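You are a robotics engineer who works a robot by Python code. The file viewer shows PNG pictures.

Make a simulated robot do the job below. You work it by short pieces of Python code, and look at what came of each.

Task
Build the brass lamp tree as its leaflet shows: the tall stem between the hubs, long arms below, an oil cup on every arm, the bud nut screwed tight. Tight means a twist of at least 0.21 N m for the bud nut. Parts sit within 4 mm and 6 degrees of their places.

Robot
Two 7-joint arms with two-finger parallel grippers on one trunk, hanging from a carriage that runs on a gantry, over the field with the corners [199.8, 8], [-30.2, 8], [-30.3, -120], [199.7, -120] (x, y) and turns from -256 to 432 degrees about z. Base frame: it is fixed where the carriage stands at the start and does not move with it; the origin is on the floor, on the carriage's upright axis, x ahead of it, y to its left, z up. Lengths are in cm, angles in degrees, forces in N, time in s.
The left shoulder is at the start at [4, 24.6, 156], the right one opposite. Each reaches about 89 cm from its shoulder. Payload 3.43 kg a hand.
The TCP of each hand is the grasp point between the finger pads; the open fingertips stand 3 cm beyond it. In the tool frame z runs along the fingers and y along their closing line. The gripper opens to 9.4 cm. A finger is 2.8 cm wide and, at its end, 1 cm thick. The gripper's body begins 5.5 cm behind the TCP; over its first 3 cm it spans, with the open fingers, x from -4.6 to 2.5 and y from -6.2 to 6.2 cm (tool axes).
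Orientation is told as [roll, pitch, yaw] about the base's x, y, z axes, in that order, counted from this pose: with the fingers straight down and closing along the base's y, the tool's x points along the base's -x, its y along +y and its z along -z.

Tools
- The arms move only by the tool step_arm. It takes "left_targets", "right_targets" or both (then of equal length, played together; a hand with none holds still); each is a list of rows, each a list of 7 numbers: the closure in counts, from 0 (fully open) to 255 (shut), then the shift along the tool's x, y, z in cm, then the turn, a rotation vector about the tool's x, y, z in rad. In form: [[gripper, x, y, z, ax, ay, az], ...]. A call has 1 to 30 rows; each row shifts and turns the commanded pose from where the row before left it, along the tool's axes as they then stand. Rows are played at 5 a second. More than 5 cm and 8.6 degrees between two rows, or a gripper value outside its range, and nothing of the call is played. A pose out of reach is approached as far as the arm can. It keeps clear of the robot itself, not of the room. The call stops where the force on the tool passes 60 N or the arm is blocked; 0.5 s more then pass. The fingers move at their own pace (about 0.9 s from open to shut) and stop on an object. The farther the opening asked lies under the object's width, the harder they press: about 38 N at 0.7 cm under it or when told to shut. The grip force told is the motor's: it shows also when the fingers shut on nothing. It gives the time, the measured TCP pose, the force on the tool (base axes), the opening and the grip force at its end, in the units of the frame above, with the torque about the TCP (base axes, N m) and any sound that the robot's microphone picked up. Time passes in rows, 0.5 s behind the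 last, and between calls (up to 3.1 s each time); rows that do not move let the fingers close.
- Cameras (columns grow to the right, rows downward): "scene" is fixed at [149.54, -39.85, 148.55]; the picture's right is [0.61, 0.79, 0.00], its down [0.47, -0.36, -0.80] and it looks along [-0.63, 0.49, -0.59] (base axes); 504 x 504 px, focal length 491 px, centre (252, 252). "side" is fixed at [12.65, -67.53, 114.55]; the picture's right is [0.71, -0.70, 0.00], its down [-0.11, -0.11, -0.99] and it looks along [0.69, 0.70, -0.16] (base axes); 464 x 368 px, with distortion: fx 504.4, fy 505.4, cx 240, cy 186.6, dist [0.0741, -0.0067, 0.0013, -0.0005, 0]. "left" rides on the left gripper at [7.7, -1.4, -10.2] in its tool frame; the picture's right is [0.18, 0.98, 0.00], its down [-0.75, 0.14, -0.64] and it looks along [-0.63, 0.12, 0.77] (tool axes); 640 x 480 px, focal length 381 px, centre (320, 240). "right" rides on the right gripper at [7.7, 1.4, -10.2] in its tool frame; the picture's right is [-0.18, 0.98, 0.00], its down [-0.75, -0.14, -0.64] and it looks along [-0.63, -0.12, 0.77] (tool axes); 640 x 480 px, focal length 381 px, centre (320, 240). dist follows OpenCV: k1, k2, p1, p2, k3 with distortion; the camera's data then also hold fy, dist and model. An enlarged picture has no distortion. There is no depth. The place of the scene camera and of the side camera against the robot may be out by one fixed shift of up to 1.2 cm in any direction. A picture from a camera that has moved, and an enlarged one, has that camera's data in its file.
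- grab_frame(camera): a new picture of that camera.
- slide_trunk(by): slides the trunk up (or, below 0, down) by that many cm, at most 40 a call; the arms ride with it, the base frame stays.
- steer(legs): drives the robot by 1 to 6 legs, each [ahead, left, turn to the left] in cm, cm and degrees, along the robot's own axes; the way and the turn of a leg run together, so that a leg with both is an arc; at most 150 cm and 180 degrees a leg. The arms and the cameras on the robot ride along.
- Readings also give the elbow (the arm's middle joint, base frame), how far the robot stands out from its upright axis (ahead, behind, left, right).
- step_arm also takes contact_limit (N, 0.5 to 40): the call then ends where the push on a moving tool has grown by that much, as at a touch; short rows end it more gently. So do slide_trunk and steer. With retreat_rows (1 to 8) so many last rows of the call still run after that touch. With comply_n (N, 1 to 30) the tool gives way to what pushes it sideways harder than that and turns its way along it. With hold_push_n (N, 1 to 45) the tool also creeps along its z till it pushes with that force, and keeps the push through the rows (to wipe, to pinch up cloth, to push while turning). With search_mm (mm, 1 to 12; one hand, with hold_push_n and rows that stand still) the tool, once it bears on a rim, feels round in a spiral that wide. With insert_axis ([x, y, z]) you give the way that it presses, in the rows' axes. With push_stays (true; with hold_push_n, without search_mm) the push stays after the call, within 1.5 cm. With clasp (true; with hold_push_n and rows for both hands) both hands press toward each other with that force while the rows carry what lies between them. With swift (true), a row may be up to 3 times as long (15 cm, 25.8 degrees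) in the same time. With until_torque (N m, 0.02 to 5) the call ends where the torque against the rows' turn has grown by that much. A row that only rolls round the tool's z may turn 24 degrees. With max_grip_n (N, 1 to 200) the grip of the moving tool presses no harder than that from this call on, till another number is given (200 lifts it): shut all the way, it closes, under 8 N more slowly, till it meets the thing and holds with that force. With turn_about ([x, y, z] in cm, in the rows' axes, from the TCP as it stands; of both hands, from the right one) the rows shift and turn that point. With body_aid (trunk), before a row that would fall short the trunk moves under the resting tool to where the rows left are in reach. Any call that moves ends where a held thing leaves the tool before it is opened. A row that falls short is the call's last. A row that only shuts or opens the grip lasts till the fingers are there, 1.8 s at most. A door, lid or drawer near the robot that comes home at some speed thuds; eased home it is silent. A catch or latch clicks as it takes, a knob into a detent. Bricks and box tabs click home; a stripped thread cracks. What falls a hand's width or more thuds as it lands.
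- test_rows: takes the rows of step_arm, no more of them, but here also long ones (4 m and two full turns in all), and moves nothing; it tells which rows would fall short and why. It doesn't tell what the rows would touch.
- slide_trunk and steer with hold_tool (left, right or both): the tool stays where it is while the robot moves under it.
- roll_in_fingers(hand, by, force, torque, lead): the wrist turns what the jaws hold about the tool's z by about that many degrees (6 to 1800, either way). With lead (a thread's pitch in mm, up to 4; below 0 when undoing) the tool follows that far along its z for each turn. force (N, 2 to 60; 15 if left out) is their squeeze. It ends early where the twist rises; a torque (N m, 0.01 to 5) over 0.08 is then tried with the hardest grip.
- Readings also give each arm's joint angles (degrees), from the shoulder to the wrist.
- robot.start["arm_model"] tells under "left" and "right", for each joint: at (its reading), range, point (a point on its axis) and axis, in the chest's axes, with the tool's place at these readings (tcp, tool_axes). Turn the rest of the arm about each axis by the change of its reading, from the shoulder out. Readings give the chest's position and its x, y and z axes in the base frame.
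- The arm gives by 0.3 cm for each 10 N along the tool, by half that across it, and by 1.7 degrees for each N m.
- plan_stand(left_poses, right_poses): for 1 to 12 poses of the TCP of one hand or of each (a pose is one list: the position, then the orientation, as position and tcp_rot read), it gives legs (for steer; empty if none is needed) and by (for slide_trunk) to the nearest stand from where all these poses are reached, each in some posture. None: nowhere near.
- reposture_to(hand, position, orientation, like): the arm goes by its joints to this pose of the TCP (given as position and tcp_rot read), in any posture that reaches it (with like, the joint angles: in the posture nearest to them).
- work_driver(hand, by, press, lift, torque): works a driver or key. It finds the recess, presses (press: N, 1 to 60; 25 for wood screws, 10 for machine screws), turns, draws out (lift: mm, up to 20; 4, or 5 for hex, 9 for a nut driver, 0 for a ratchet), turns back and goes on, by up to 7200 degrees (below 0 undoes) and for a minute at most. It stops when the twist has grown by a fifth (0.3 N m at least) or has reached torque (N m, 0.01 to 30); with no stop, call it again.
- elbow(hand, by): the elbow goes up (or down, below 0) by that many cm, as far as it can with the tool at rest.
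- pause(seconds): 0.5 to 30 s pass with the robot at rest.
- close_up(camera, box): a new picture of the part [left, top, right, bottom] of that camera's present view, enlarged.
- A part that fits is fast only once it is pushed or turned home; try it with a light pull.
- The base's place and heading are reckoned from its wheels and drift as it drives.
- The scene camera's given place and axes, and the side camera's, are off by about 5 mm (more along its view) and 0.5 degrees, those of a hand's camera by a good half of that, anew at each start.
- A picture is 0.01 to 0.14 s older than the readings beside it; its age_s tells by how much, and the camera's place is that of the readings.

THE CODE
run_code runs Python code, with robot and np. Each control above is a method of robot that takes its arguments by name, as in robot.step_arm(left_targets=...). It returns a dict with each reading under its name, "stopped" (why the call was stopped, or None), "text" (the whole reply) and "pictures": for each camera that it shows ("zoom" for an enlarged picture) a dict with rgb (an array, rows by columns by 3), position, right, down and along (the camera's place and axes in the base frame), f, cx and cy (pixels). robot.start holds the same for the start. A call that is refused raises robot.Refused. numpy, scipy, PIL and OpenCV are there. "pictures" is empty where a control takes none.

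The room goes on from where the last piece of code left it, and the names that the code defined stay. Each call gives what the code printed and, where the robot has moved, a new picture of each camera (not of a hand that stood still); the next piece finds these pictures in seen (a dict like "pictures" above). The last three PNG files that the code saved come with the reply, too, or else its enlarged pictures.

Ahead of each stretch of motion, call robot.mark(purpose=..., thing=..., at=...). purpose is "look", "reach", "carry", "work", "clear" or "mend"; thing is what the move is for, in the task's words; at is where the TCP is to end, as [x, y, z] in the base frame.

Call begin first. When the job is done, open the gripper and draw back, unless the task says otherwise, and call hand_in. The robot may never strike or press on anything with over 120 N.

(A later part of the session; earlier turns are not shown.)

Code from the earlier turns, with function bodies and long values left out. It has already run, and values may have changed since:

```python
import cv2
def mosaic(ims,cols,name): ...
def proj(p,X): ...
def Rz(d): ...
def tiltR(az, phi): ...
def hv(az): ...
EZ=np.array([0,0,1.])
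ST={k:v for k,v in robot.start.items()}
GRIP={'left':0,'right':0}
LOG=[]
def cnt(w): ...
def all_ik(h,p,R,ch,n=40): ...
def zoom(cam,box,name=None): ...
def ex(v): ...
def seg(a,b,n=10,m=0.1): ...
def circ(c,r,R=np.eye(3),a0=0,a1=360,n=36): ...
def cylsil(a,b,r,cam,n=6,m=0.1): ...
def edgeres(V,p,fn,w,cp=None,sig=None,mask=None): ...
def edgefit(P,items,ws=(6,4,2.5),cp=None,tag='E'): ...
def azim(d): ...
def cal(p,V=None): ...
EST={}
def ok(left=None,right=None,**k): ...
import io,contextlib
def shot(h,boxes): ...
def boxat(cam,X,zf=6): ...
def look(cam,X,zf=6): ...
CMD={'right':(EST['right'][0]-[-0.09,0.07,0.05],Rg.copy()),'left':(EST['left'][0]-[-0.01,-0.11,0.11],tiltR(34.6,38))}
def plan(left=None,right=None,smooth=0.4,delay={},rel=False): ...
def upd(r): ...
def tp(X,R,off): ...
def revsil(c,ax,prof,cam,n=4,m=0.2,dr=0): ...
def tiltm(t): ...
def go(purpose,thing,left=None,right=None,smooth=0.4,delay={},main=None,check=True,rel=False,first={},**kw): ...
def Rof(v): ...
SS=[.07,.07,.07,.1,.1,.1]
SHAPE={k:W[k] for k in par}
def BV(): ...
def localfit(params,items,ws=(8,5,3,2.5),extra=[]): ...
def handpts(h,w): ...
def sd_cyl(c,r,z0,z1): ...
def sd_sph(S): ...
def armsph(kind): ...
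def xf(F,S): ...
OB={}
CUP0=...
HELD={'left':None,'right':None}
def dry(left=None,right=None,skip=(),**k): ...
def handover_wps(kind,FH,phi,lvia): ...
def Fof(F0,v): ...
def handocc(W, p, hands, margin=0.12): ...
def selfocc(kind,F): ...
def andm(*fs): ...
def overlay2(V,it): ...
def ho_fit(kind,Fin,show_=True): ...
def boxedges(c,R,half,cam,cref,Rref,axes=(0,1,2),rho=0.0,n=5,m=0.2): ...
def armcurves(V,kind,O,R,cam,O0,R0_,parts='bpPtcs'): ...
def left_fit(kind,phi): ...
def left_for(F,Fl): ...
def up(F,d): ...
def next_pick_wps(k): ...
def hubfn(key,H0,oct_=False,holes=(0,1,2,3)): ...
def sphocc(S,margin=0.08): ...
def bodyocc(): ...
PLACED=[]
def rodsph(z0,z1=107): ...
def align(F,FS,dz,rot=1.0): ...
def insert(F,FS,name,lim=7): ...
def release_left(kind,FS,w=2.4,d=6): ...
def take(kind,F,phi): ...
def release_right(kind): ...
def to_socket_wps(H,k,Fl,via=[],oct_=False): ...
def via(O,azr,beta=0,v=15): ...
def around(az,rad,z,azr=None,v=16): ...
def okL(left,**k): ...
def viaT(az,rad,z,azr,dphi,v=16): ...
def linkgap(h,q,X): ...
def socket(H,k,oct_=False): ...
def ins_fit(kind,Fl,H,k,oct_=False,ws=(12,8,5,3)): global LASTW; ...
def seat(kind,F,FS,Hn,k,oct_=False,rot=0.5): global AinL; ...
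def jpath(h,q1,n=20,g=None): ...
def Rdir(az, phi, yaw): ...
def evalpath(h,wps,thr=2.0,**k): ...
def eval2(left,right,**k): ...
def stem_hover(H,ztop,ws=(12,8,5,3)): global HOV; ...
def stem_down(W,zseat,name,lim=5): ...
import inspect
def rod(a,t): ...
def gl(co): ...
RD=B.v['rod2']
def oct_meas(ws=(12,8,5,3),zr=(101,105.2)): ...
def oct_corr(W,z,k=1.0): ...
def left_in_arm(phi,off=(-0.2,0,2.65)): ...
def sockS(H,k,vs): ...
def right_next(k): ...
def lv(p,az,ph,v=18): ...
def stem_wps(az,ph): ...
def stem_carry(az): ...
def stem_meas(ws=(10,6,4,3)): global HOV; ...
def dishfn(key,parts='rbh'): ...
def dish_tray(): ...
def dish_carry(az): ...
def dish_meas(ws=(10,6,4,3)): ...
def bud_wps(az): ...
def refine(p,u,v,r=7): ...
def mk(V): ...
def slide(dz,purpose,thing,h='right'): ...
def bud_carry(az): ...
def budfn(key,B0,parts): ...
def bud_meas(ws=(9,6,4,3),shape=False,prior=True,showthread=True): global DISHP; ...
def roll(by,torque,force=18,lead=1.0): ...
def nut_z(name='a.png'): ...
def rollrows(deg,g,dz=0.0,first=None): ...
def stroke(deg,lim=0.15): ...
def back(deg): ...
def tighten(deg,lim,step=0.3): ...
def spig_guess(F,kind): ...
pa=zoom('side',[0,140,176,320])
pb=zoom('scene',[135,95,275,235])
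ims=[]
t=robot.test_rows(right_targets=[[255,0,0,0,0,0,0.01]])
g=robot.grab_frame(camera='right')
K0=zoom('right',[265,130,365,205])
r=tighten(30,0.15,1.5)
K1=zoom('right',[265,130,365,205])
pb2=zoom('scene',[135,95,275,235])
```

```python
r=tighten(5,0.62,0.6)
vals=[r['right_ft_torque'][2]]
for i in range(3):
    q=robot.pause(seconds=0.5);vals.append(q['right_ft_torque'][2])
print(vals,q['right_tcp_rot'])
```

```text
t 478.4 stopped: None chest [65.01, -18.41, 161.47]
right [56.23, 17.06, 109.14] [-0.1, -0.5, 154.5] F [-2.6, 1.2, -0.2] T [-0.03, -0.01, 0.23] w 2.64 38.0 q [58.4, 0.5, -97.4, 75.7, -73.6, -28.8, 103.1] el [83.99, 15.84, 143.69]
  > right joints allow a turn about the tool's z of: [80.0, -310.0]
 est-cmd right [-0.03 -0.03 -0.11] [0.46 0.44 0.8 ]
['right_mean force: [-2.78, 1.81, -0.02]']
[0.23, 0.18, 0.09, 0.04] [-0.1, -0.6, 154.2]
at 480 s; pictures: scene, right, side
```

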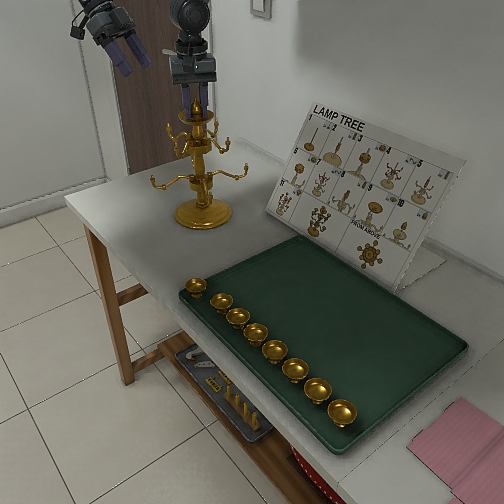

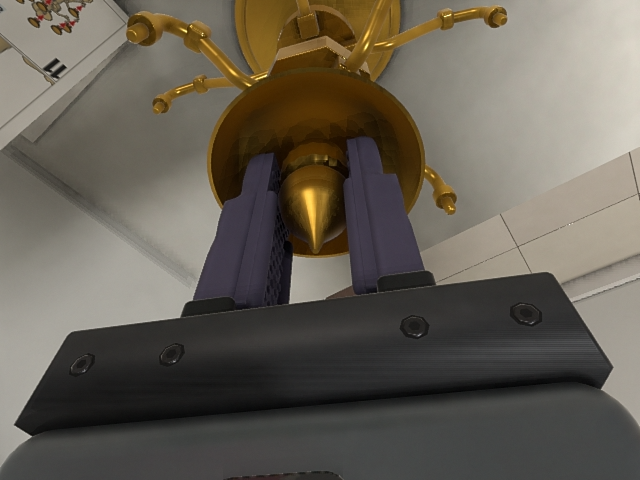

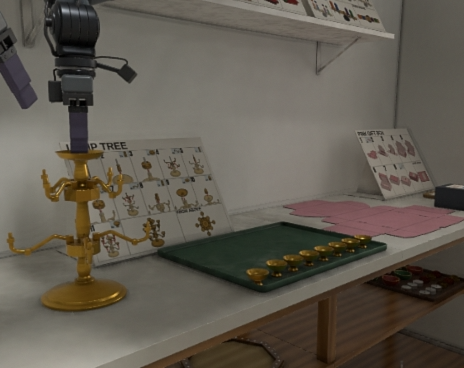

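```python
upd(q);y0=ST['right_tcp_rot'][2]
r=tighten(20,0.32,1.0);print('turned',y0-r['right_tcp_rot'][2])
K2=zoom('right',[265,130,365,205]);pb3=zoom('scene',[135,95,275,235])
mosaic([K1['rgb'],K2['rgb'],pb2['rgb'],pb3['rgb']],2,'a.png')
```

```text
t 485.5 stopped: stopped in row 20 (right hand): the torque grew by the amount asked; the commanded pose is now the measured one chest [64.94, -18.47, 161.37]
right [56.3, 17.3, 109.23] [-0.2, -0.6, 136.0] F [0.8, -0.5, -0.3] T [-0.07, 0.04, -0.14] w 2.64 37.8 q [57.9, 0.6, -96.6, 75.6, -74.2, -29.6, 121.3] el [83.98, 15.76, 143.1]
  > right joints allow a turn about the tool's z of: [60.0, -320.0]
  > stopped in row 20 (right hand): the torque grew by the amount asked; the commanded pose is now the measured one
 est-cmd right [ 0.01  0.19 -0.03] [0.64 0.3  0.  ]
[]
turned 18.19999999999999
at 485 s; pictures: scene, right, side, a.png
```

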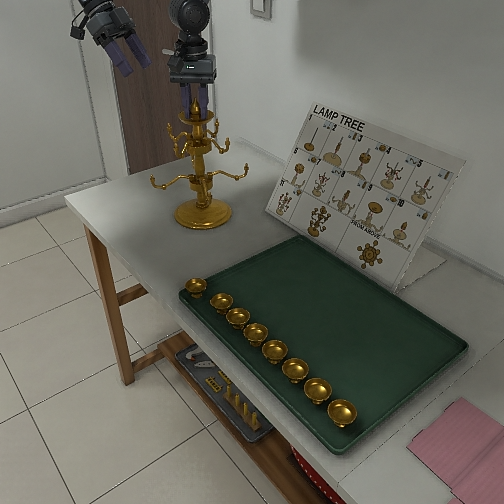

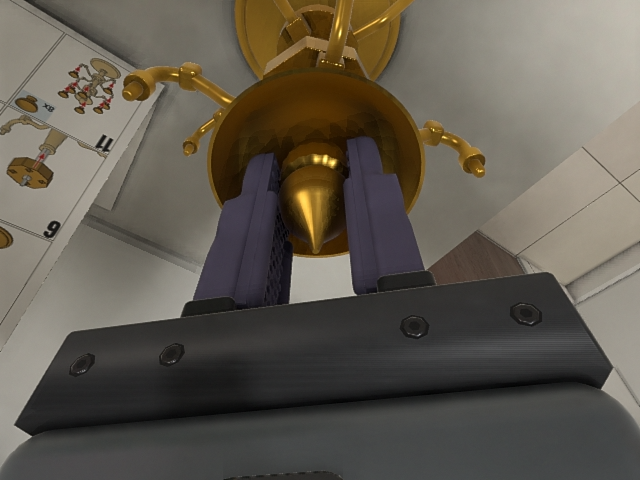

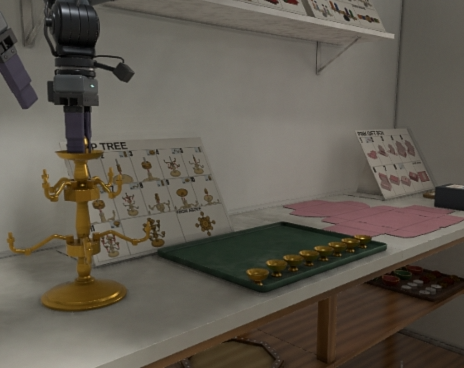

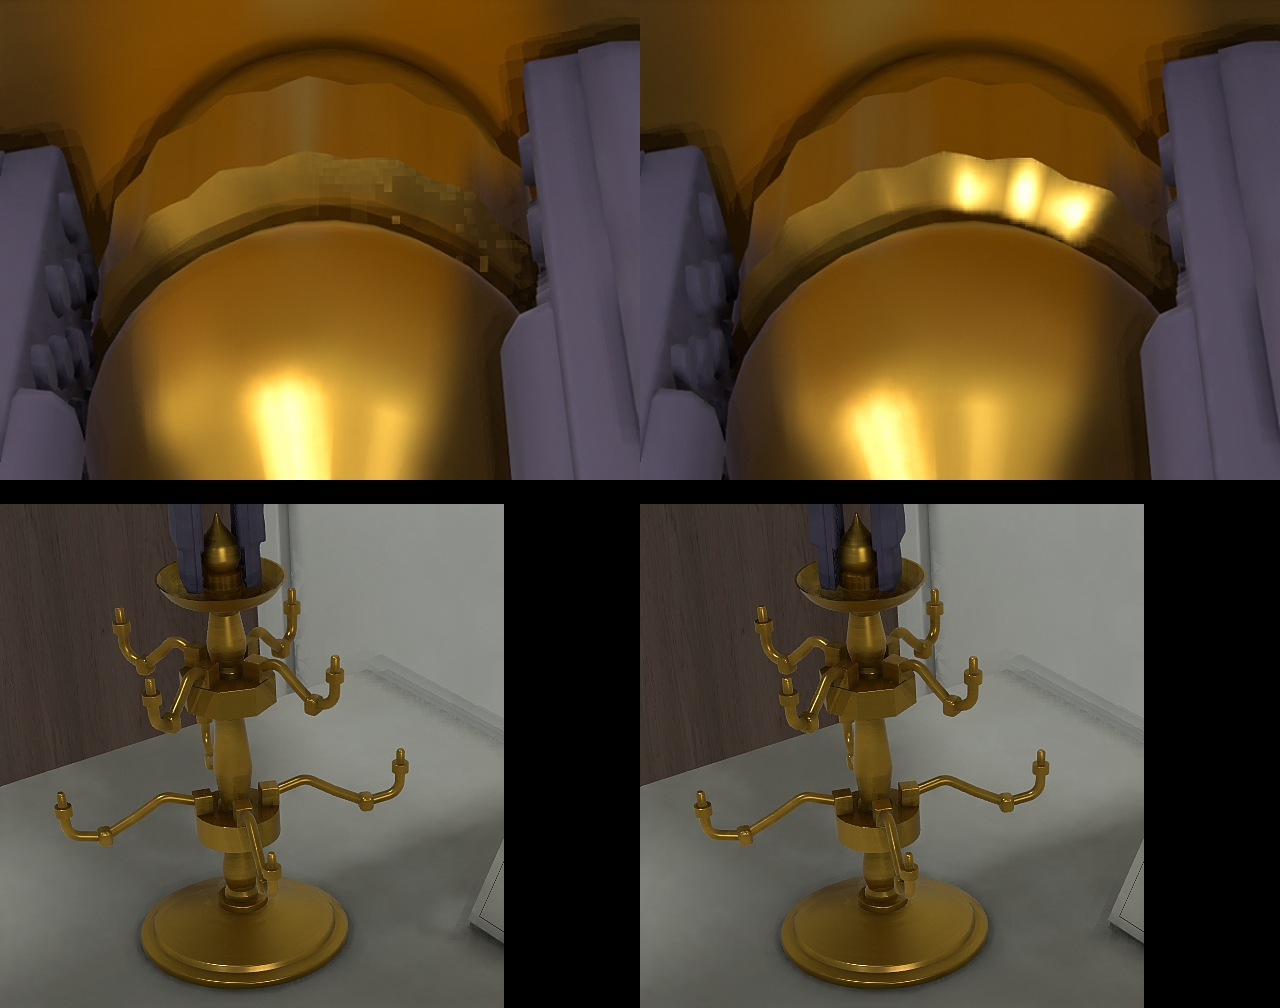

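```python
HELD['right']=None;OB['budp']=sd_cyl(RD[:2],1.42,105.9,110.8)
CMD['right']=(EST['right'][0],CMD['right'][1]);pc_,Rc=CMD['right']
w1=[(pc_+[0,0,3],None,None,7),(pc_+[1.5,-1,6.5],tiltR(140,6),None,10)]
GRIP0=dict(GRIP);GRIP['right']=int(cnt(4.0));print(ok(right=w1));GRIP.update(GRIP0)
r=go('clear','bud nut',right=w1,first={'right':4.0})
```

```text
every row is in reach
8 rows: every row is in reach
t 488.0 stopped: None chest [65.1, -18.53, 161.36]
right [57.92, 16.11, 115.56] [0.0, -6.5, 140.2] F [-0.2, -1.1, 1.2] T [0.0, 0.01, -0.01] w 4.03 0.1 q [70.1, 6.4, -103.8, 96.1, -71.0, -25.7, 131.9] el [87.49, 19.36, 149.2]
  > right joints allow a turn about the tool's z of: [40.0, -330.0]
 est-cmd right [ 0.16 -0.11 -0.14] [0.24 0.31 0.25]
at 488 s; pictures: scene, right, side
```

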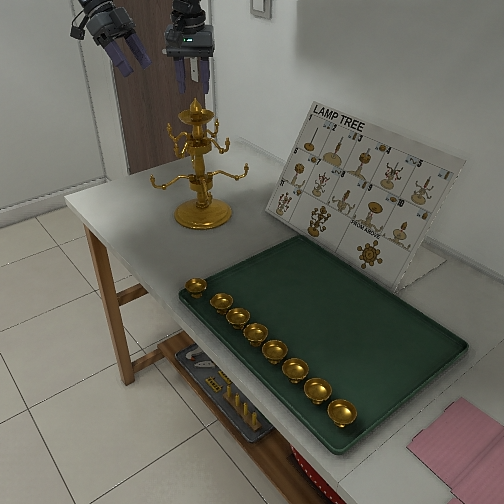

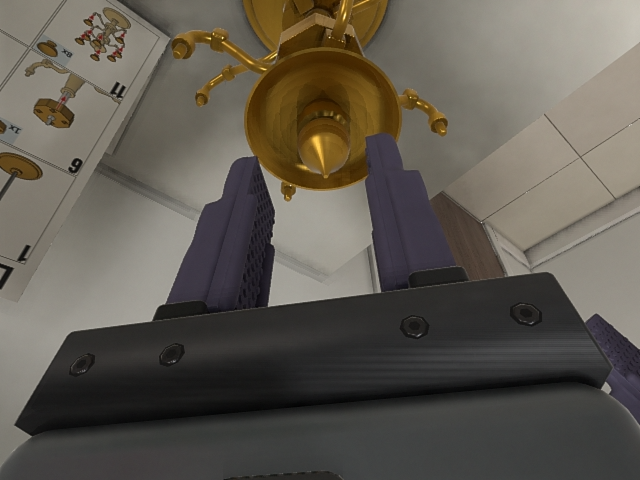

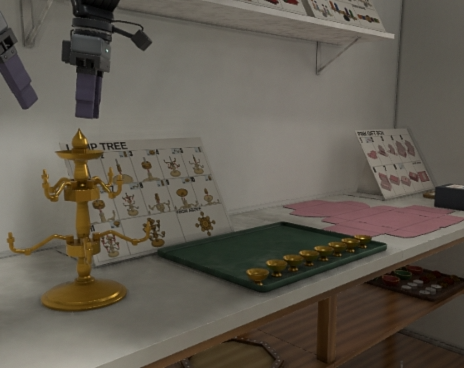

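```python
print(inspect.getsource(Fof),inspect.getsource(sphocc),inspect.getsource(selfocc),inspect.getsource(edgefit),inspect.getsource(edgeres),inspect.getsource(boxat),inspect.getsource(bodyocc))
C_=np.array([*RD[:2],0])
sh={'scene':[look('scene',C_+[0,0,101.5],3.6*1.4),look('scene',C_+[0,0,91],4.2)],'side':[look('side',C_+[0,0,101.5],4.2),look('side',C_+[0,0,91],2.9)]}
sh['left']=shot('left',[[190,0,430,180]]);sh['right']=shot('right',[[160,0,460,225]])
mosaic([p['rgb'] for v in sh.values() for p in v],3,'a.png')
```

```text
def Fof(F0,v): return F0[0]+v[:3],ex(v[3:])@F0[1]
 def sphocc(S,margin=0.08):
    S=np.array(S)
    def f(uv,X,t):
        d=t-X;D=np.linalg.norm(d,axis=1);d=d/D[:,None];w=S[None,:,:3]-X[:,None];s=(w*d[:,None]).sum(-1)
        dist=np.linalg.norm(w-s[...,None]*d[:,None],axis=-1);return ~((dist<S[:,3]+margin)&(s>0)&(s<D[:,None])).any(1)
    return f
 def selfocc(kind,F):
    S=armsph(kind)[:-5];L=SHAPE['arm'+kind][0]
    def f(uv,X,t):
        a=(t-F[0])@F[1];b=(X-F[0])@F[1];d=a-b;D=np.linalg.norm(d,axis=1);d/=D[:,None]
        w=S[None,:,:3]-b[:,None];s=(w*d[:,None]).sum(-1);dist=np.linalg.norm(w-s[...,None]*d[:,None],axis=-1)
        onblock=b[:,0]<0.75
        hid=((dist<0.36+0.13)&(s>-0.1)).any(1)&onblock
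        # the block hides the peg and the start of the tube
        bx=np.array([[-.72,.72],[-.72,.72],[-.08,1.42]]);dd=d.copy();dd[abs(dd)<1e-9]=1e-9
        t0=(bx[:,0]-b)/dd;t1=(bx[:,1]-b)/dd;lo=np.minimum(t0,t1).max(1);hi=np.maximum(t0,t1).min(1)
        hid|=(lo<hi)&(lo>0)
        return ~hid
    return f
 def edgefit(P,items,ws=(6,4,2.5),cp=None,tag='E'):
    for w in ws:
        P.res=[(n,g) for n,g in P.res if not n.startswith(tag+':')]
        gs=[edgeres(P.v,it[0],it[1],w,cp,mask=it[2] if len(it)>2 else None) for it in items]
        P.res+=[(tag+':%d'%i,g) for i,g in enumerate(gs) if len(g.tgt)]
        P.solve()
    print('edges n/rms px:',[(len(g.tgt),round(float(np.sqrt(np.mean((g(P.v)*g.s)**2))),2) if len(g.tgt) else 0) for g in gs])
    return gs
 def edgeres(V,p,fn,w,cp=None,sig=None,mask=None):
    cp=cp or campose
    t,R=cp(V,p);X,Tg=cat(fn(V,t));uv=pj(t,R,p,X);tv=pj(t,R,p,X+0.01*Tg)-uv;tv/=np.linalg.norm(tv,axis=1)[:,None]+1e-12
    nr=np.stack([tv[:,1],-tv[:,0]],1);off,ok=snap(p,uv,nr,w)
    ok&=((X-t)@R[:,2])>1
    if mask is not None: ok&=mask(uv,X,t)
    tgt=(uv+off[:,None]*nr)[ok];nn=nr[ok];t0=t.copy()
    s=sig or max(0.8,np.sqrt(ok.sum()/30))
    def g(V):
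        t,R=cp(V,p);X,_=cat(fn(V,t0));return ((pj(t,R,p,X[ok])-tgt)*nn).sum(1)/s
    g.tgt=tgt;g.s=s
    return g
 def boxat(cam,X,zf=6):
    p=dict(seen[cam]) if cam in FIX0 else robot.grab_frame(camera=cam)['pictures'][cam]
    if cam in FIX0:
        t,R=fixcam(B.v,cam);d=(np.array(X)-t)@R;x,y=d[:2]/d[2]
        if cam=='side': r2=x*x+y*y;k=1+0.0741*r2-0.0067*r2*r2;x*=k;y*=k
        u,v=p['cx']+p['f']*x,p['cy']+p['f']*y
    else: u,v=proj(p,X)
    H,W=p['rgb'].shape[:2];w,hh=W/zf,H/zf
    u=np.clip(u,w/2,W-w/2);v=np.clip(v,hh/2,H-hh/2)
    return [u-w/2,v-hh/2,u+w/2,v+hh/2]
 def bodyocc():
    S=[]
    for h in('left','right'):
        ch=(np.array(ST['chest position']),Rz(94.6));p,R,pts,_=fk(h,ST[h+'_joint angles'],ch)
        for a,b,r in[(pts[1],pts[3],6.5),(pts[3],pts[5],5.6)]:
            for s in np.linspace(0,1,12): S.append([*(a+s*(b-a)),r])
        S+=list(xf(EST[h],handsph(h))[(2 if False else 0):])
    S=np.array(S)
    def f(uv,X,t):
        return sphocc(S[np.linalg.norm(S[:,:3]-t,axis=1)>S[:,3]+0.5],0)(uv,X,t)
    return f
at 488 s; pictures: a.png
```

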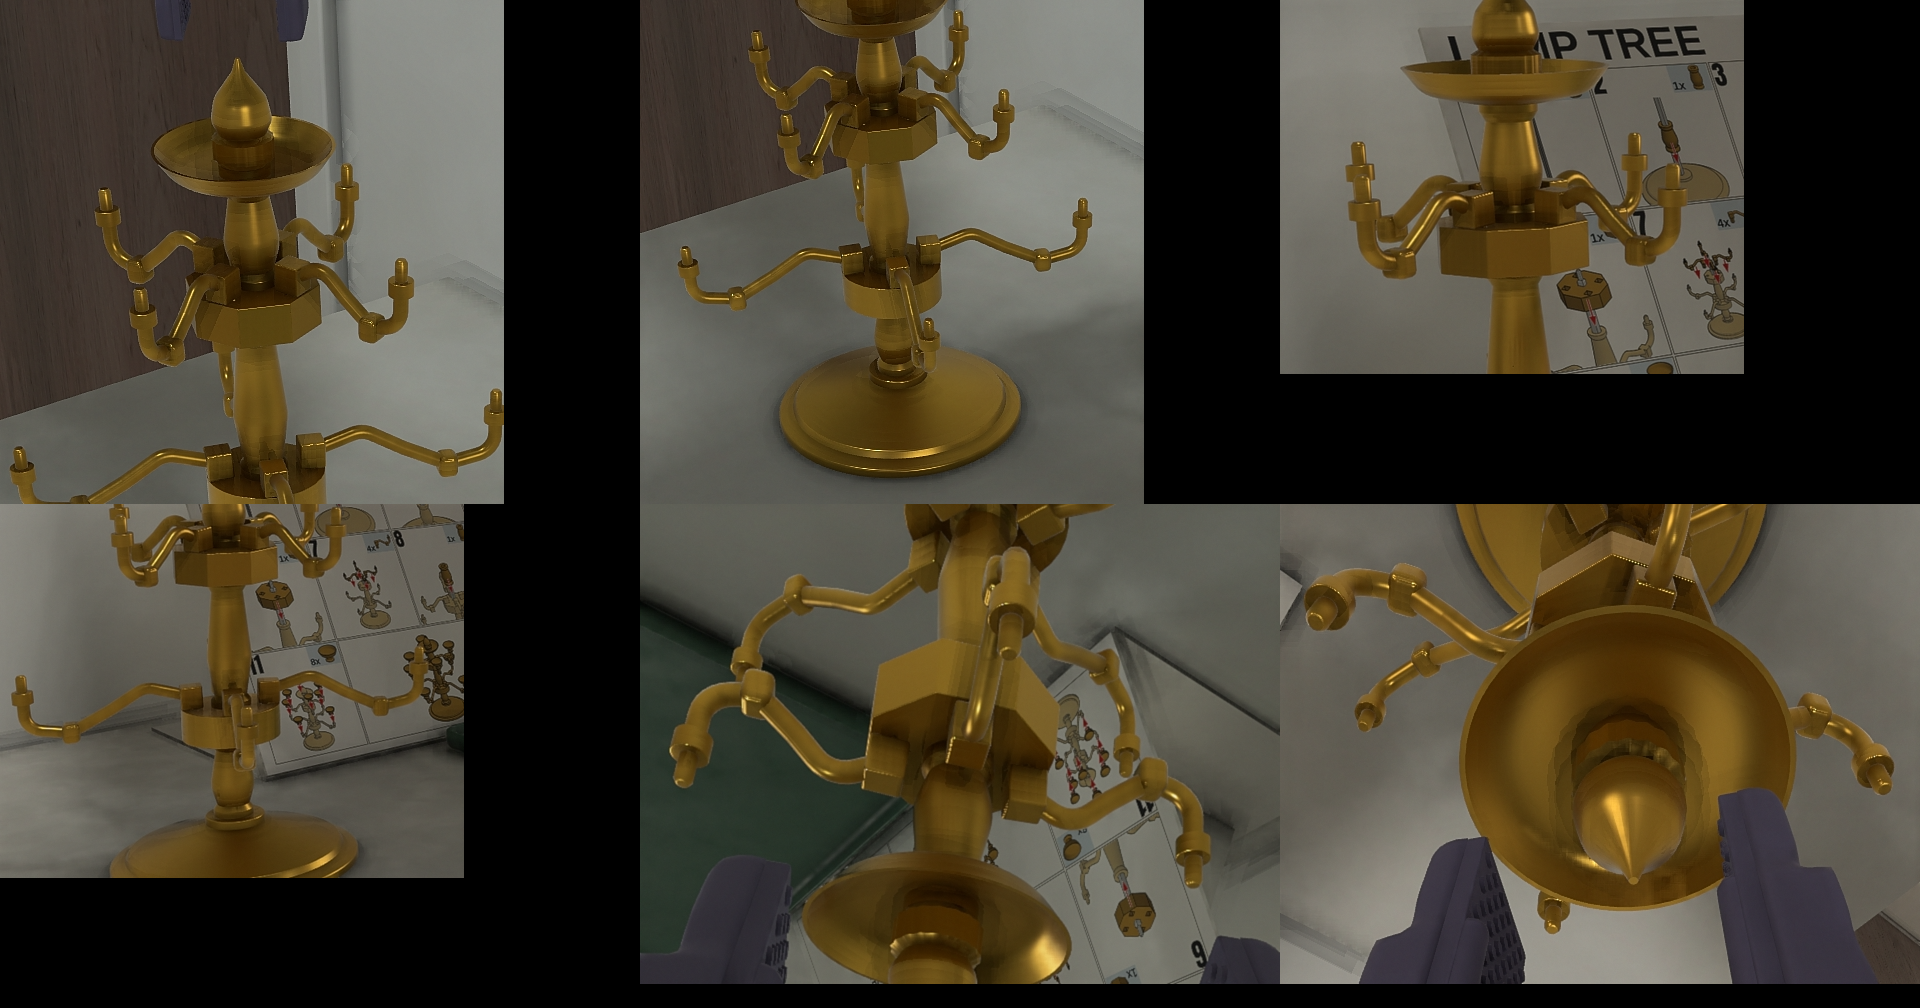

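```python
ARMS=[('L',k) for k in range(4)]+[('S',k) for k in range(4)]
def armpose(V,i):
    kind,k=ARMS[i];H=V['H1'] if kind=='L' else V['H2'];O,R=socket(H,k,kind=='S');v=V['A%d'%i]
    return O+R@v[:3],R@ex(v[3:])
TREE={'H1':np.array([*RD[:2],90.14,0,0,-22.3]),'H2':np.array([*RD[:2],100.15,0,0,-23.5])}
for i in range(8): TREE['A%d'%i]=np.array([0,0,0.03,0,1.2,0.])
def colsph():
    S=[[*RD[:2],z,1.3] for z in np.arange(84,105.5,0.8)]+[[*RD[:2],z,1.45] for z in(106.6,107.3,108.1)]+[[*RD[:2],109.3,1.0],[*RD[:2],110.2,0.5]]
    for z,r_,n,rr in((89.13,1.9,12,1.15),(99.15,2.1,12,1.25),(106.0,3.45,24,0.85),(105.8,2.3,14,0.75)): S+=[[*(RD[:2]+r_*hv(360*j/n)[:2]),z,rr] for j in range(n)]
    return np.array(S)
def tree_fit(pics,ws=(9,6,4,3),cupsph=np.zeros((0,4))):
    V0=dict(BV());V0.update(TREE);F0=[armpose(V0,i) for i in range(8)];its=[];par={}
    oc=andm(handocc(None,None,[('left',EST['left'],ST['left_grip_width']),('right',EST['right'],ST['right_grip_width'])],0.15),bodyocc())
    for p in pics:
        if 'key' in p and p['key'][0] in 'LR' and p['cam'] in('left','right'): par[p['key']]=(np.zeros(6),SS)
        for i,(kind,k) in enumerate(ARMS):
            oth=np.concatenate([colsph(),cupsph]+[xf(F0[j],armsph(ARMS[j][0])) for j in range(8) if j!=i])
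            its.append((p,(lambda V,c,i=i,kind=kind:armcurves(V,kind,*armpose(V,i),c,*F0[i],'tcs')),andm(oc,sphocc(oth))))
        allarm=np.concatenate([xf(F0[j],armsph(ARMS[j][0])[:-4]) for j in range(8)]+[xf(F0[j],armsph(ARMS[j][0])[-2:]) for j in range(8)]+[cupsph,colsph()[-38:]])
        def octv(V,c):
            v=V['H2'];R=Rof(v);a=azim(c-V0['H2'][:3]);K=[v[:3]+V['octd'][0]/np.cos(np.pi/8)*R@hv(22.5+45*k) for k in range(8)]
            return [seg(K[k],K[k]-2*R[:,2],6,0.15) for k in range(8) if np.cos(np.radians(V0['H2'][5]+22.5+45*k-a))>-0.2]+[seg(K[k]-2*R[:,2],K[(k+1)%8]-2*R[:,2],5,0.15) for k in range(8) if np.cos(np.radians(V0['H2'][5]+45*(k+1)-a))>0.35]
        its.append((p,octv,andm(oc,sphocc(allarm))))
        its.append((p,dishfn('d','r'),andm(oc,sphocc(colsph()[27:32]))))
    par['H1']=(TREE['H1'],[.05,.05,.03,.4,.4,3]);par['H2']=(TREE['H2'],[.05,.05,.03,.4,.4,3]);par['d']=([*RD[:2],105.17,0,0],[.08,.08,.03,.5,.5])
    for i in range(8): par['A%d'%i]=(TREE['A%d'%i],[.03,.03,.04,1.0,1.0,2.0])
    with contextlib.redirect_stdout(io.StringIO()): W=localfit(par,its,ws=ws)
    ims=[]
    for p in pics:
        q=dict(p)
        for it in its:
            if it[0] is p: q['rgb']=overlay2(W,(q,)+it[1:])
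        ims.append(q['rgb'])
    mosaic(ims,3,'a.png');print('H1',W['H1'],'H2',W['H2'])
    for i,(kind,k) in enumerate(ARMS):
        F=armpose(W,i);s=F[0]+F[1]@[SHAPE['arm'+kind][0],0,2.19];nom=-20.2+90*k+(45 if kind=='S' else 0);e=Rz(nom).T@(s-[*RD[:2],0])
        print(kind,k,'spigot',s,'radial/tang',e[:2],'play',W['A%d'%i])
    return W
import time;t0=time.time()
pics=[p for v in sh.values() for p in v];W=tree_fit(pics);print(time.time()-t0)
```

```text
H1 [ 56.32  17.13  90.15   0.05   0.01 -23.32] H2 [ 56.31  17.1  100.16   0.03  -0.03 -23.  ]
L 0 spigot [67.16 12.52 91.96] radial/tang [11.77 -0.57] play [ 0.02  0.02  0.02 -0.56  2.39  0.08]
L 1 spigot [60.95 27.97 91.98] radial/tang [11.79 -0.61] play [ 0.02 -0.03  0.06  0.03  2.6   0.39]
L 2 spigot [45.46 21.75 91.97] radial/tang [11.78 -0.6 ] play [ 0.04  0.01  0.02 -0.63  2.37  0.19]
L 3 spigot [51.64  6.3  91.95] radial/tang [11.77 -0.64] play [ 0.03 -0.01  0.05 -0.07  2.64 -0.01]
S 0 spigot [ 64.04  20.23 102.02] radial/tang [ 8.32 -0.42] play [ 0.05  0.02  0.02 -0.32  3.47 -0.28]
S 1 spigot [ 53.19  24.83 102.03] radial/tang [ 8.31 -0.4 ] play [ 0.06 -0.02  0.01  0.15  3.21  0.2 ]
S 2 spigot [ 48.57  13.99 102.03] radial/tang [ 8.34 -0.4 ] play [ 0.05 -0.02  0.06  1.04  3.6   0.36]
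S 3 spigot [ 59.44   9.37 102.01] radial/tang [ 8.35 -0.4 ] play [ 0.06 -0.   -0.   -0.15  3.22  0.08]
12.046955108642578
at 488 s; pictures: a.png
```

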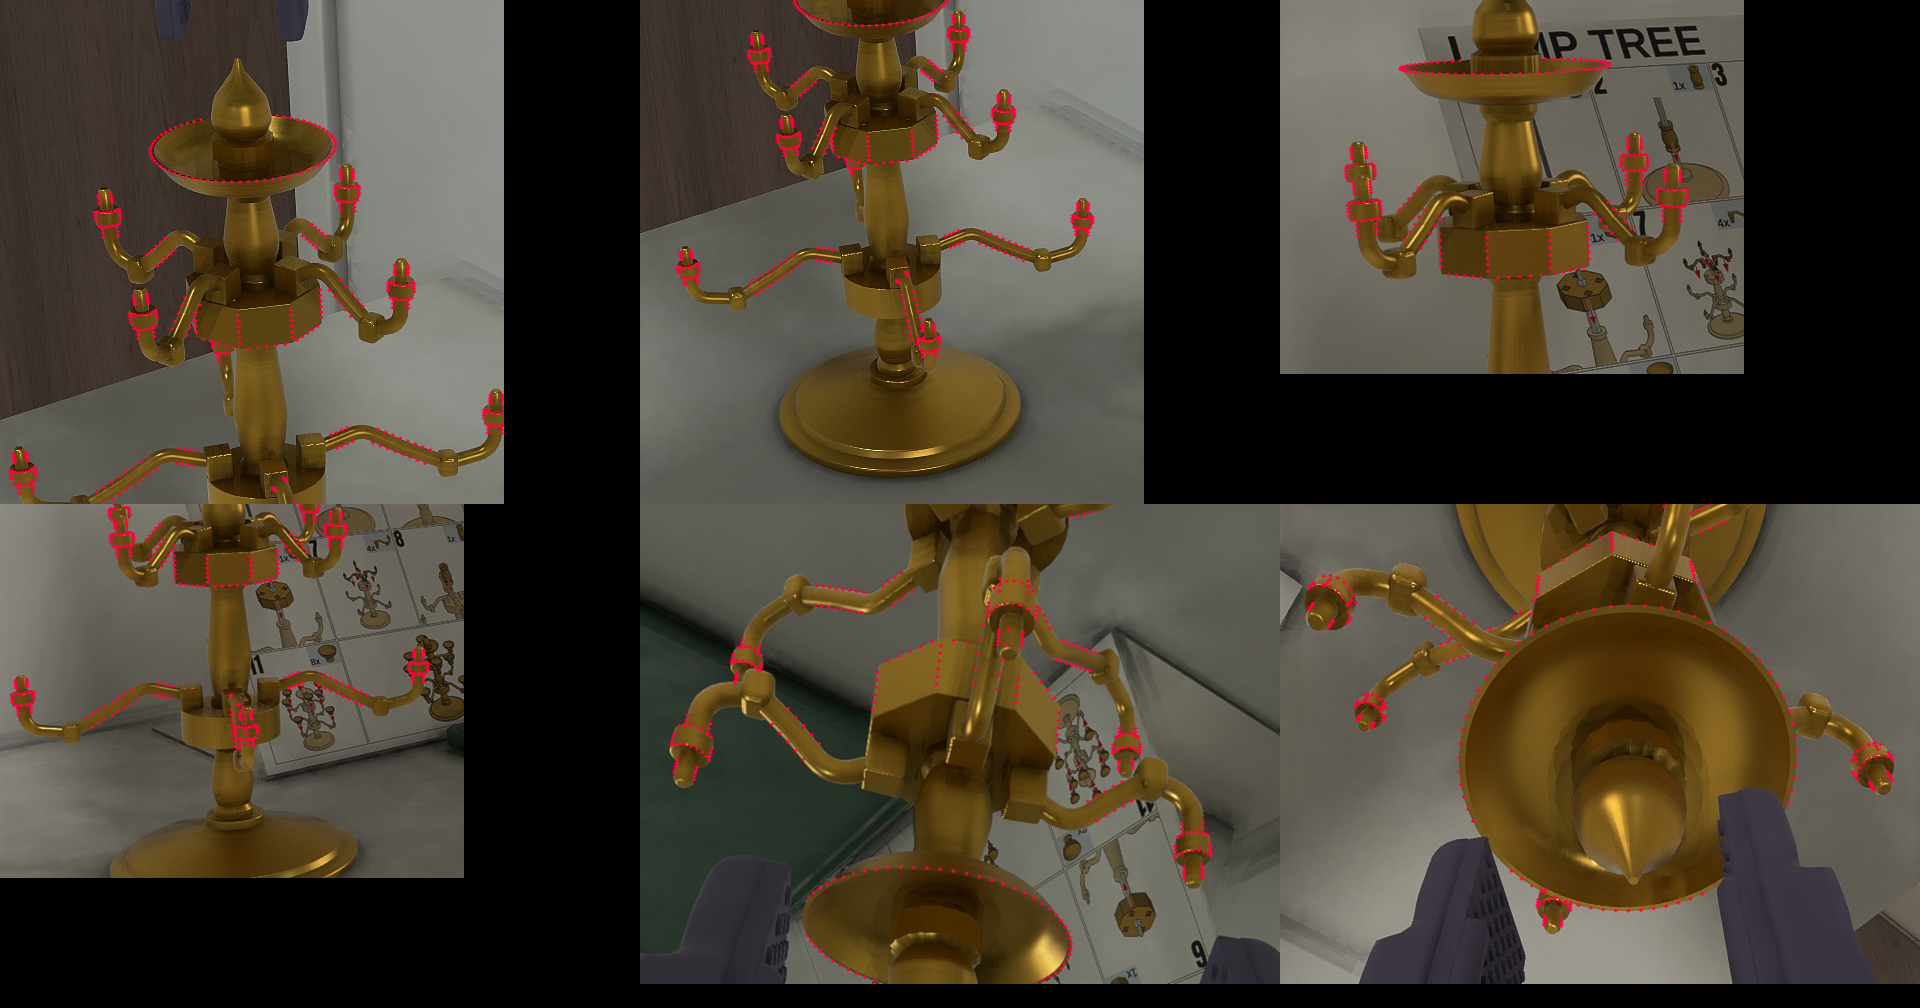

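```python
for k in TREE: TREE[k]=W[k].copy()
VT=dict(BV());VT.update(TREE)
def spig(i):
    kind=ARMS[i][0];F=armpose(VT,i);return F[0]+F[1]@[SHAPE['arm'+kind][0],0,2.19],F[1]
for k in [k for k in OB if k.startswith('placed')]: OB.pop(k)
for i in range(8): OB['arm%d'%i]=sd_sph(xf(armpose(VT,i),armsph(ARMS[i][0])))
OB['budp']=sd_sph(np.array([[*RD[:2],z,r_] for z,r_ in((106.7,1.5),(108.1,1.4),(109.2,1.0),(110,0.5),(110.6,0.2))]))
print(CUP0);print(OB.keys())
offC=np.array([0.1,0,2.2]);CH=2.63
def cup_grasp(c,az,ph): R=tiltR(az,ph);return tp([c[0],c[1],80.33+CH],R,offC),R
def cup_place(i,az,ph,dz=0):
    s,Rs=spig(i);Rt=ex(np.degrees(np.cross(EZ,Rs[:,2])));R=Rt@tiltR(az,ph);return tp(s+(CH+dz)*Rs[:,2],R,offC),R
def static_clear(h,pose_,w=5.6,thr=3,skip=()):
    out={}
    for pn,Q in handpts(h,w).items():
        Q=xf(pose_,Q)
        for on,f in OB.items():
            if on in skip: continue
            d=(f(Q[:,:3])-Q[:,3]).min()
            if d<thr: out[(pn,on)]=round(float(d),1)
    return sorted(out.items(),key=lambda a:a[1])[:3]
ch=(np.array([65,-18.5,152.4]),Rz(94.6))
def qs(h,P): 
    s=all_ik(h,*P,ch,14);return [np.round(q[3:]).astype(int).tolist() for q,e in s[:1]+s[len(s)//2:len(s)//2+1]+s[-1:]]
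for h,j,az,ph in(('left',0,0,25),('left',1,0,25),('right',7,180,20),('right',2,180,20)): print(h,'cup',j,qs(h,cup_grasp(CUP0[j],az,ph)))
for h,i,az,ph in(('left',2,-10,25),('left',3,45,25),('right',1,225,20),('right',0,165,20),('right',4,175,20),('right',5,150,20),('right',6,165,20),('right',7,145,20)):
    P=cup_place(i,az,ph);print(h,ARMS[i],qs(h,P),static_clear(h,P,skip=('arm%d'%i,)))
```

```text
[array([82.49, -1.95, 82.95]), array([89.71, -0.59, 82.95]), array([95.1 , -0.61, 82.95]), array([100.37,  -0.51,  82.95]), array([106.  ,  -0.6 ,  82.95]), array([111.55,  -0.63,  82.95]), array([116.75,  -0.66,  82.95]), array([122.17,  -0.7 ,  82.95])]
dict_keys(['table', 'rod', 'base', 'stack', 'hub', 'leaflet', 'shelf', 'cup0', 'cup1', 'cup2', 'cup3', 'cup4', 'cup5', 'cup6', 'cup7', 'tallp', 'hub2', 'stem2p', 'dishp', 'budp', 'arm0', 'arm1', 'arm2', 'arm3', 'arm4', 'arm5', 'arm6', 'arm7'])
left cup 0 [[66, 3, -48, -65], [66, -13, -45, -21], [65, -19, -41, 1]]
left cup 1 [[48, -6, -42, -32], [45, -22, -32, 20], [47, -14, -39, -10]]
right cup 7 [[56, 3, -87, -170], [33, -66, -4, -60], [56, -9, 32, 5]]
right cup 2 [[87, -64, -71, -86], [93, 10, -9, 31], [93, -9, -9, 14]]
left ('L', 2) [[70, -82, -104, -63], [74, -72, -16, 0], [82, -38, 10, 26]] []
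left ('L', 3) [[115, -31, -59, -43], [116, -12, -45, 30], [116, -3, -44, 47]] []
right ('L', 1) [[38, -65, -77, -58], [30, -73, -58, -43], [33, -70, -2, -13]] []
right ('L', 0) [[104, -48, -68, -14], [103, -52, -53, 25], [105, -43, -42, 46]] []
right ('S', 0) [[105, 46, -99, -106], [100, -82, -40, 52], [106, -38, -13, 79]] [(('fing', 'dishp'), 1.8)]
right ('S', 1) [[89, 25, -87, -47], [79, -78, -72, 58], [79, -77, -56, 75]] [(('fing', 'dishp'), 0.6), (('body', 'budp'), 2.0), (('fing', 'budp'), 2.8)]
right ('S', 2) [[88, 77, -85, -94], [97, -13, -88, -14], [89, -74, -45, 91]] [(('fing', 'dishp'), 0.7), (('body', 'budp'), 2.3), (('fing', 'budp'), 3.0)]
right ('S', 3) [[116, 71, -64, -100], [118, -60, -78, 61], [116, -70, -63, 108]] [(('fing', 'dishp'), 1.4)]
at 488 s; pictures: none, as the robot has not moved
```

```python
for h,i,az,ph in(('right',1,200,20),('right',1,210,20),('right',5,120,20),('right',6,195,20),('left',6,22,25),('left',5,-60,25)):
    P=cup_place(i,az,ph);print(h,ARMS[i],az,qs(h,P),static_clear(h,P,skip=('arm%d'%i,)))
print('left cup2',qs('left',cup_grasp(CUP0[2],0,25)))
gO=cnt(5.7)
PL=cup_grasp(CUP0[0],0,25);PR=cup_grasp(CUP0[7],180,20)
preL=PL[0]-3.2*PL[1][:,2];preR=PR[0]-3.2*PR[1][:,2];U=np.array([0,0,9.])
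right=[(np.array([76,11,115.]),tiltR(155,12),None,20),(preR+U+[-8,1,4],tiltR(178,19),gO,24),(preR+U,PR[1],None,12)]
left=[(np.array([47,1,114.]),tiltR(15,30),None,14),(np.array([66,-3,105.]),tiltR(3,26),gO,16),(preL+U,PL[1],None,12)]
print(len(plan(right=right,smooth=0.6)[0]['right']),len(plan(left=left,smooth=0.6)[0]['left']))
dry(left,right,smooth=0.6,delay={'left':3})
```

```text
right ('L', 1) 200 [[66, -18, -87, -85], [51, -70, -27, 4], [53, -64, -13, 14]] []
right ('L', 1) 210 [[63, -10, -89, -101], [58, -40, 19, 35], [52, -58, 6, 17]] []
right ('S', 1) 120 [[81, 74, -77, -56], [82, -68, -81, 84], [80, -76, -57, 118]] [(('fing', 'dishp'), 2.3)]
right ('S', 2) 195 [[92, -27, -96, -44], [86, -63, -18, 69], [85, -69, -24, 64]] [(('fing', 'dishp'), 2.5)]
left ('S', 2) 22 [[118, 66, -106, -134], [119, -61, -28, 48], [120, -46, -23, 55]] []
left ('S', 1) -60 [[75, -31, 43, 13], [67, -64, 30, -9], [67, -64, 30, -9]] [(('fing', 'dishp'), 2.7)]
left cup2 []
21 21
24 rows: every row is in reach
clearances: []
at 488 s; pictures: scene, side
```

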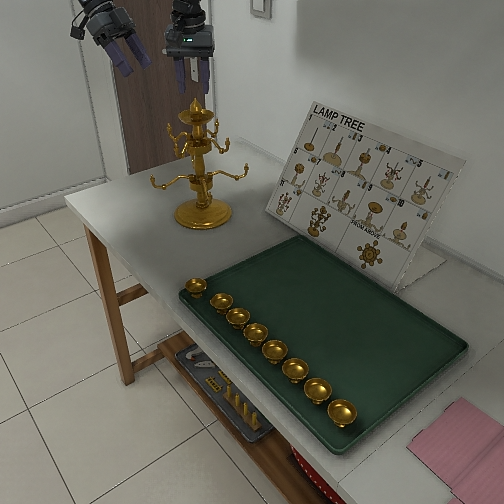

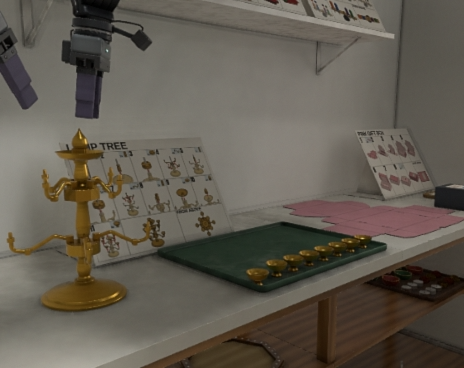

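```python
r=go('reach','oil cup',left=left,right=right,smooth=0.6,delay={'left':3})
print('dz needed',EST['left'][0][2]-preL[2],EST['right'][0][2]-preR[2])
r=slide(-9,'reach','oil cup')
pl,=shot('left',[[220,40,420,190]]);pr,=shot('right',[[220,40,420,190]])
p3=look('side',CUP0[0]-[0,0,1.3],6);p4=look('scene',CUP0[7]-[0,0,1.3],6)
mosaic([pl['rgb'],pr['rgb'],p3['rgb'],p4['rgb']],2,'a.png')
```

```text
24 rows: every row is in reach
CMD reset right [-0.01  0.43 -0.59]
t 493.3 stopped: None chest [65.1, -18.52, 161.38]
left [80.49, -1.89, 96.94] [0.1, -24.9, -0.1] F [-0.7, -0.4, -0.3] T [0.04, 0.01, -0.02] w 5.73 0.1 q [20.8, 3.0, -93.7, 73.8, -25.1, -40.4, 25.0] el [40.46, -4.66, 129.6]
right [123.87, -0.36, 96.54] [-0.6, -20.2, -179.6] F [-0.4, 0.6, 0.1] T [-0.02, 0.03, -0.02] w 5.76 0.1 q [29.7, 70.3, -120.3, 59.4, 5.5, 32.9, 16.4] el [119.62, -4.78, 148.72]
  > left joints allow a turn about the tool's z of: [260.0, -140.0]
  > right joints allow a turn about the tool's z of: [360.0, -200.0]
 est-cmd left [0.14 0.16 0.  ] [ 0.08  0.19 -0.07]
 est-cmd right [0. 0. 0.] [0. 0. 0.]
dz needed 9.000273465388332 8.41112200989059
 est-cmd right [0.13 0.01 0.01]
 est-cmd left [ 0.18  0.18 -0.13]
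t 495.0 stopped: None chest [64.87, -18.45, 152.49]
left [80.46, -1.75, 87.83] [0.1, -24.9, -0.1] F [0.6, 0.0, -0.2] T [0.04, -0.01, 0.01] w 5.73 0.0 q [21.3, 2.8, -94.4, 73.6, -25.0, -40.0, 25.9] el [40.54, -4.21, 121.14]
right [124.03, -0.3, 87.49] [-0.6, -20.2, -179.6] F [0.5, 0.2, -0.3] T [0.0, 0.01, -0.01] w 5.76 0.0 q [29.4, 70.3, -120.0, 59.3, 5.4, 33.0, 16.4] el [119.73, -4.43, 139.57]
at 495 s; pictures: scene, right, left, side, a.png
```

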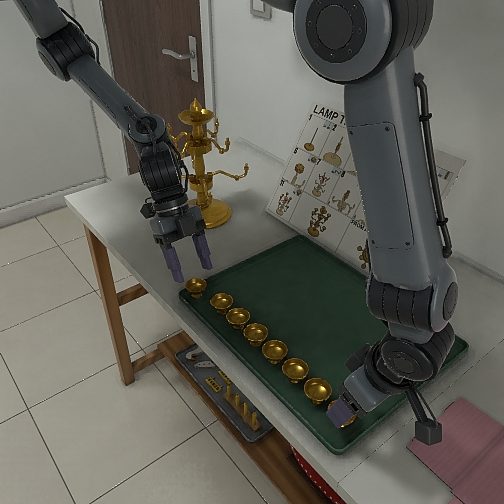

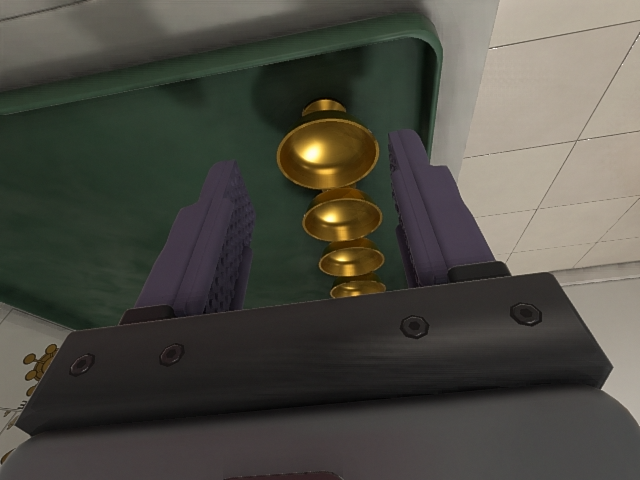

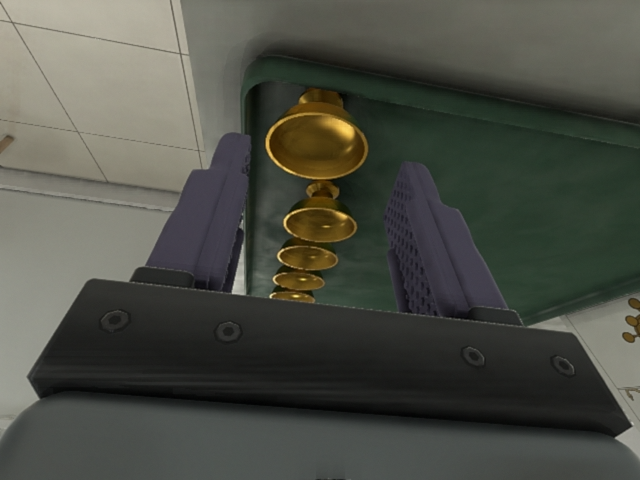

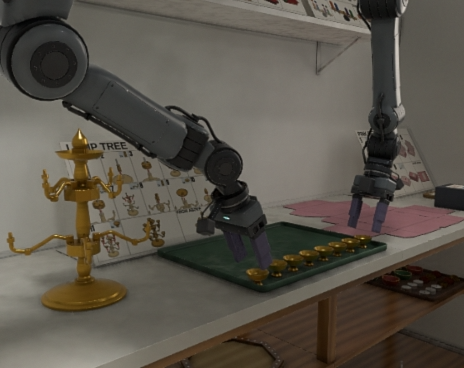

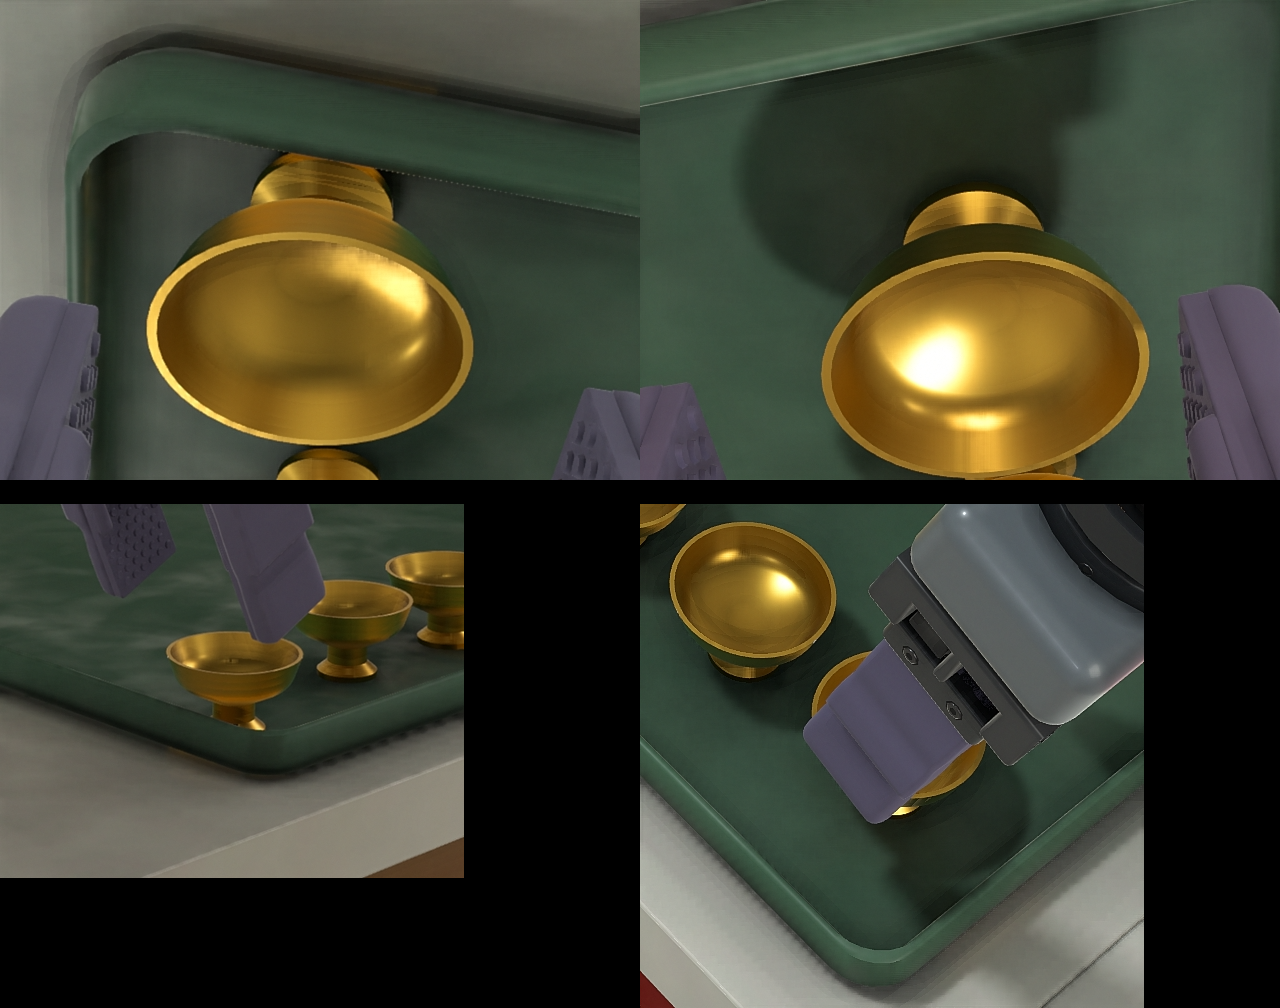

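```python
def cupfn(key,C0,parts='oif'):
    def f(V,cam):
        v=V[key];R=tiltm(v[3:5]);ax=R[:,2];c=v[:3];h,ro,ri,rf,hf_,rw,rb,hb=V['cupd'];a=azim(cam-C0);cs=[]
        if 'o' in parts: cs+=[circ(c+h*ax,ro,R,n=48)]
        if 'O' in parts: cs+=[circ(c+h*ax,ro,R,a+70,a+290,30)]
        if 'i' in parts: cs+=[circ(c+h*ax,ri,R,a-70,a+70,18)]
        if 'f' in parts: cs+=[circ(c+hf_*ax,rf,R,a-60,a+60,16)]
        if 'B' in parts: cs+=[circ(c,rf,R,a-60,a+60,16)]
        if 'w' in parts: cs+=cylsil(c+0.55*ax,c+0.85*ax,rw,cam,4,0)
        if 's' in parts: cs+=revsil(c,ax,[((hb,rb),(h-0.1,ro-0.04))],cam,6,0.15)
        return cs
    return f
SHAPE['cupd']=np.array([2.63,2.25,2.1,1.05,0.12,0.7,1.95,1.8])
oc=andm(handocc(None,None,[('left',EST['left'],ST['left_grip_width']),('right',EST['right'],ST['right_grip_width'])],0.2),bodyocc())
CB=[np.array([c[0],c[1],80.33]) for c in CUP0]
ps5=look('scene',CB[4]+[0,0,1.5],5);pd5=look('side',CB[2]+[0,0,1.5],6)
par={pl['key']:(np.zeros(6),SS),pr['key']:(np.zeros(6),SS),'cupd':(SHAPE['cupd'],[.2,.1,.1,.1,.1,.1,.2,.01])}
for j in range(8): par['c%d'%j]=([*CB[j],0,0],[.3,.3,.01,.05,.05])
its=[(pl,cupfn('c0',CB[0],'oi'),oc),(pr,cupfn('c7',CB[7],'oif'),oc),(p3,cupfn('c0',CB[0],'Os'),oc),(p3,cupfn('c1',CB[1],'Bw'),oc),(p4,cupfn('c6',CB[6],'oif'),oc),(p4,cupfn('c7',CB[7],'o'),oc)]
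its+=[(ps5,cupfn('c%d'%j,CB[j],'oif'),oc) for j in(3,4,5)]+[(pd5,cupfn('c%d'%j,CB[j],'iBw'),oc) for j in(1,2,3,4)]
ps6=look('scene',CB[1]+[0,0,1.5],5);its+=[(ps6,cupfn('c%d'%j,CB[j],'oif'),oc) for j in(0,1,2)]
W=localfit(par,its,ws=(12,8,5,3,2.5))
def mos(W,its,ncol,name='a.png'):
    ims=[];seenp=[]
    for it0 in its:
        p=it0[0]
        if any(p is s for s in seenp): continue
        seenp.append(p);q=dict(p)
        for it in its:
            if it[0] is p: q['rgb']=overlay2(W,(q,)+it[1:])
        ims.append(q['rgb'])
    mosaic(ims,ncol,name)
mos(W,its,3)
```

```text
edges n/rms px: [(57, 1.44), (78, 0.56), (33, 0.65), (24, 0.49), (77, 0.77), (11, 0.18), (82, 0.58), (81, 0.57), (78, 0.61), (36, 0.76), (42, 0.86), (42, 0.84), (39, 0.9), (78, 0.93), (82, 0.69), (82, 0.57)]
  L150 [-0.26 -0.13  0.27  0.08  0.   -0.01] [0.03 0.01 0.02 0.09 0.09 0.1 ]
  R150 [-0.08 -0.02 -0.07 -0.    0.02  0.  ] [0.02 0.02 0.02 0.09 0.08 0.1 ]
  cupd [ 2.67  2.25  2.24  0.72 -0.23  0.66  1.93  1.8 ] [0.01 0.   0.   0.01 0.02 0.01 0.02 0.01]
  c0 [82.55 -2.   80.34 -0.03  0.01] [0.01 0.01 0.01 0.05 0.05]
  c1 [89.76 -0.62 80.35  0.01 -0.01] [0.01 0.01 0.01 0.05 0.05]
  c2 [95.15 -0.63 80.35  0.01 -0.01] [0.01 0.01 0.01 0.05 0.05]
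  c3 [100.56  -0.64  80.35   0.01  -0.01] [0.01 0.01 0.01 0.05 0.05]
  c4 [105.97  -0.66  80.35   0.    -0.02] [0.01 0.01 0.01 0.05 0.05]
  c5 [111.35  -0.66  80.33  -0.    -0.  ] [0.01 0.01 0.01 0.05 0.05]
  c6 [116.76  -0.68  80.33  -0.01  -0.  ] [0.01 0.01 0.01 0.05 0.05]
  c7 [122.15  -0.7   80.33   0.     0.  ] [0.01 0.02 0.01 0.05 0.05]
at 495 s; pictures: a.png
```

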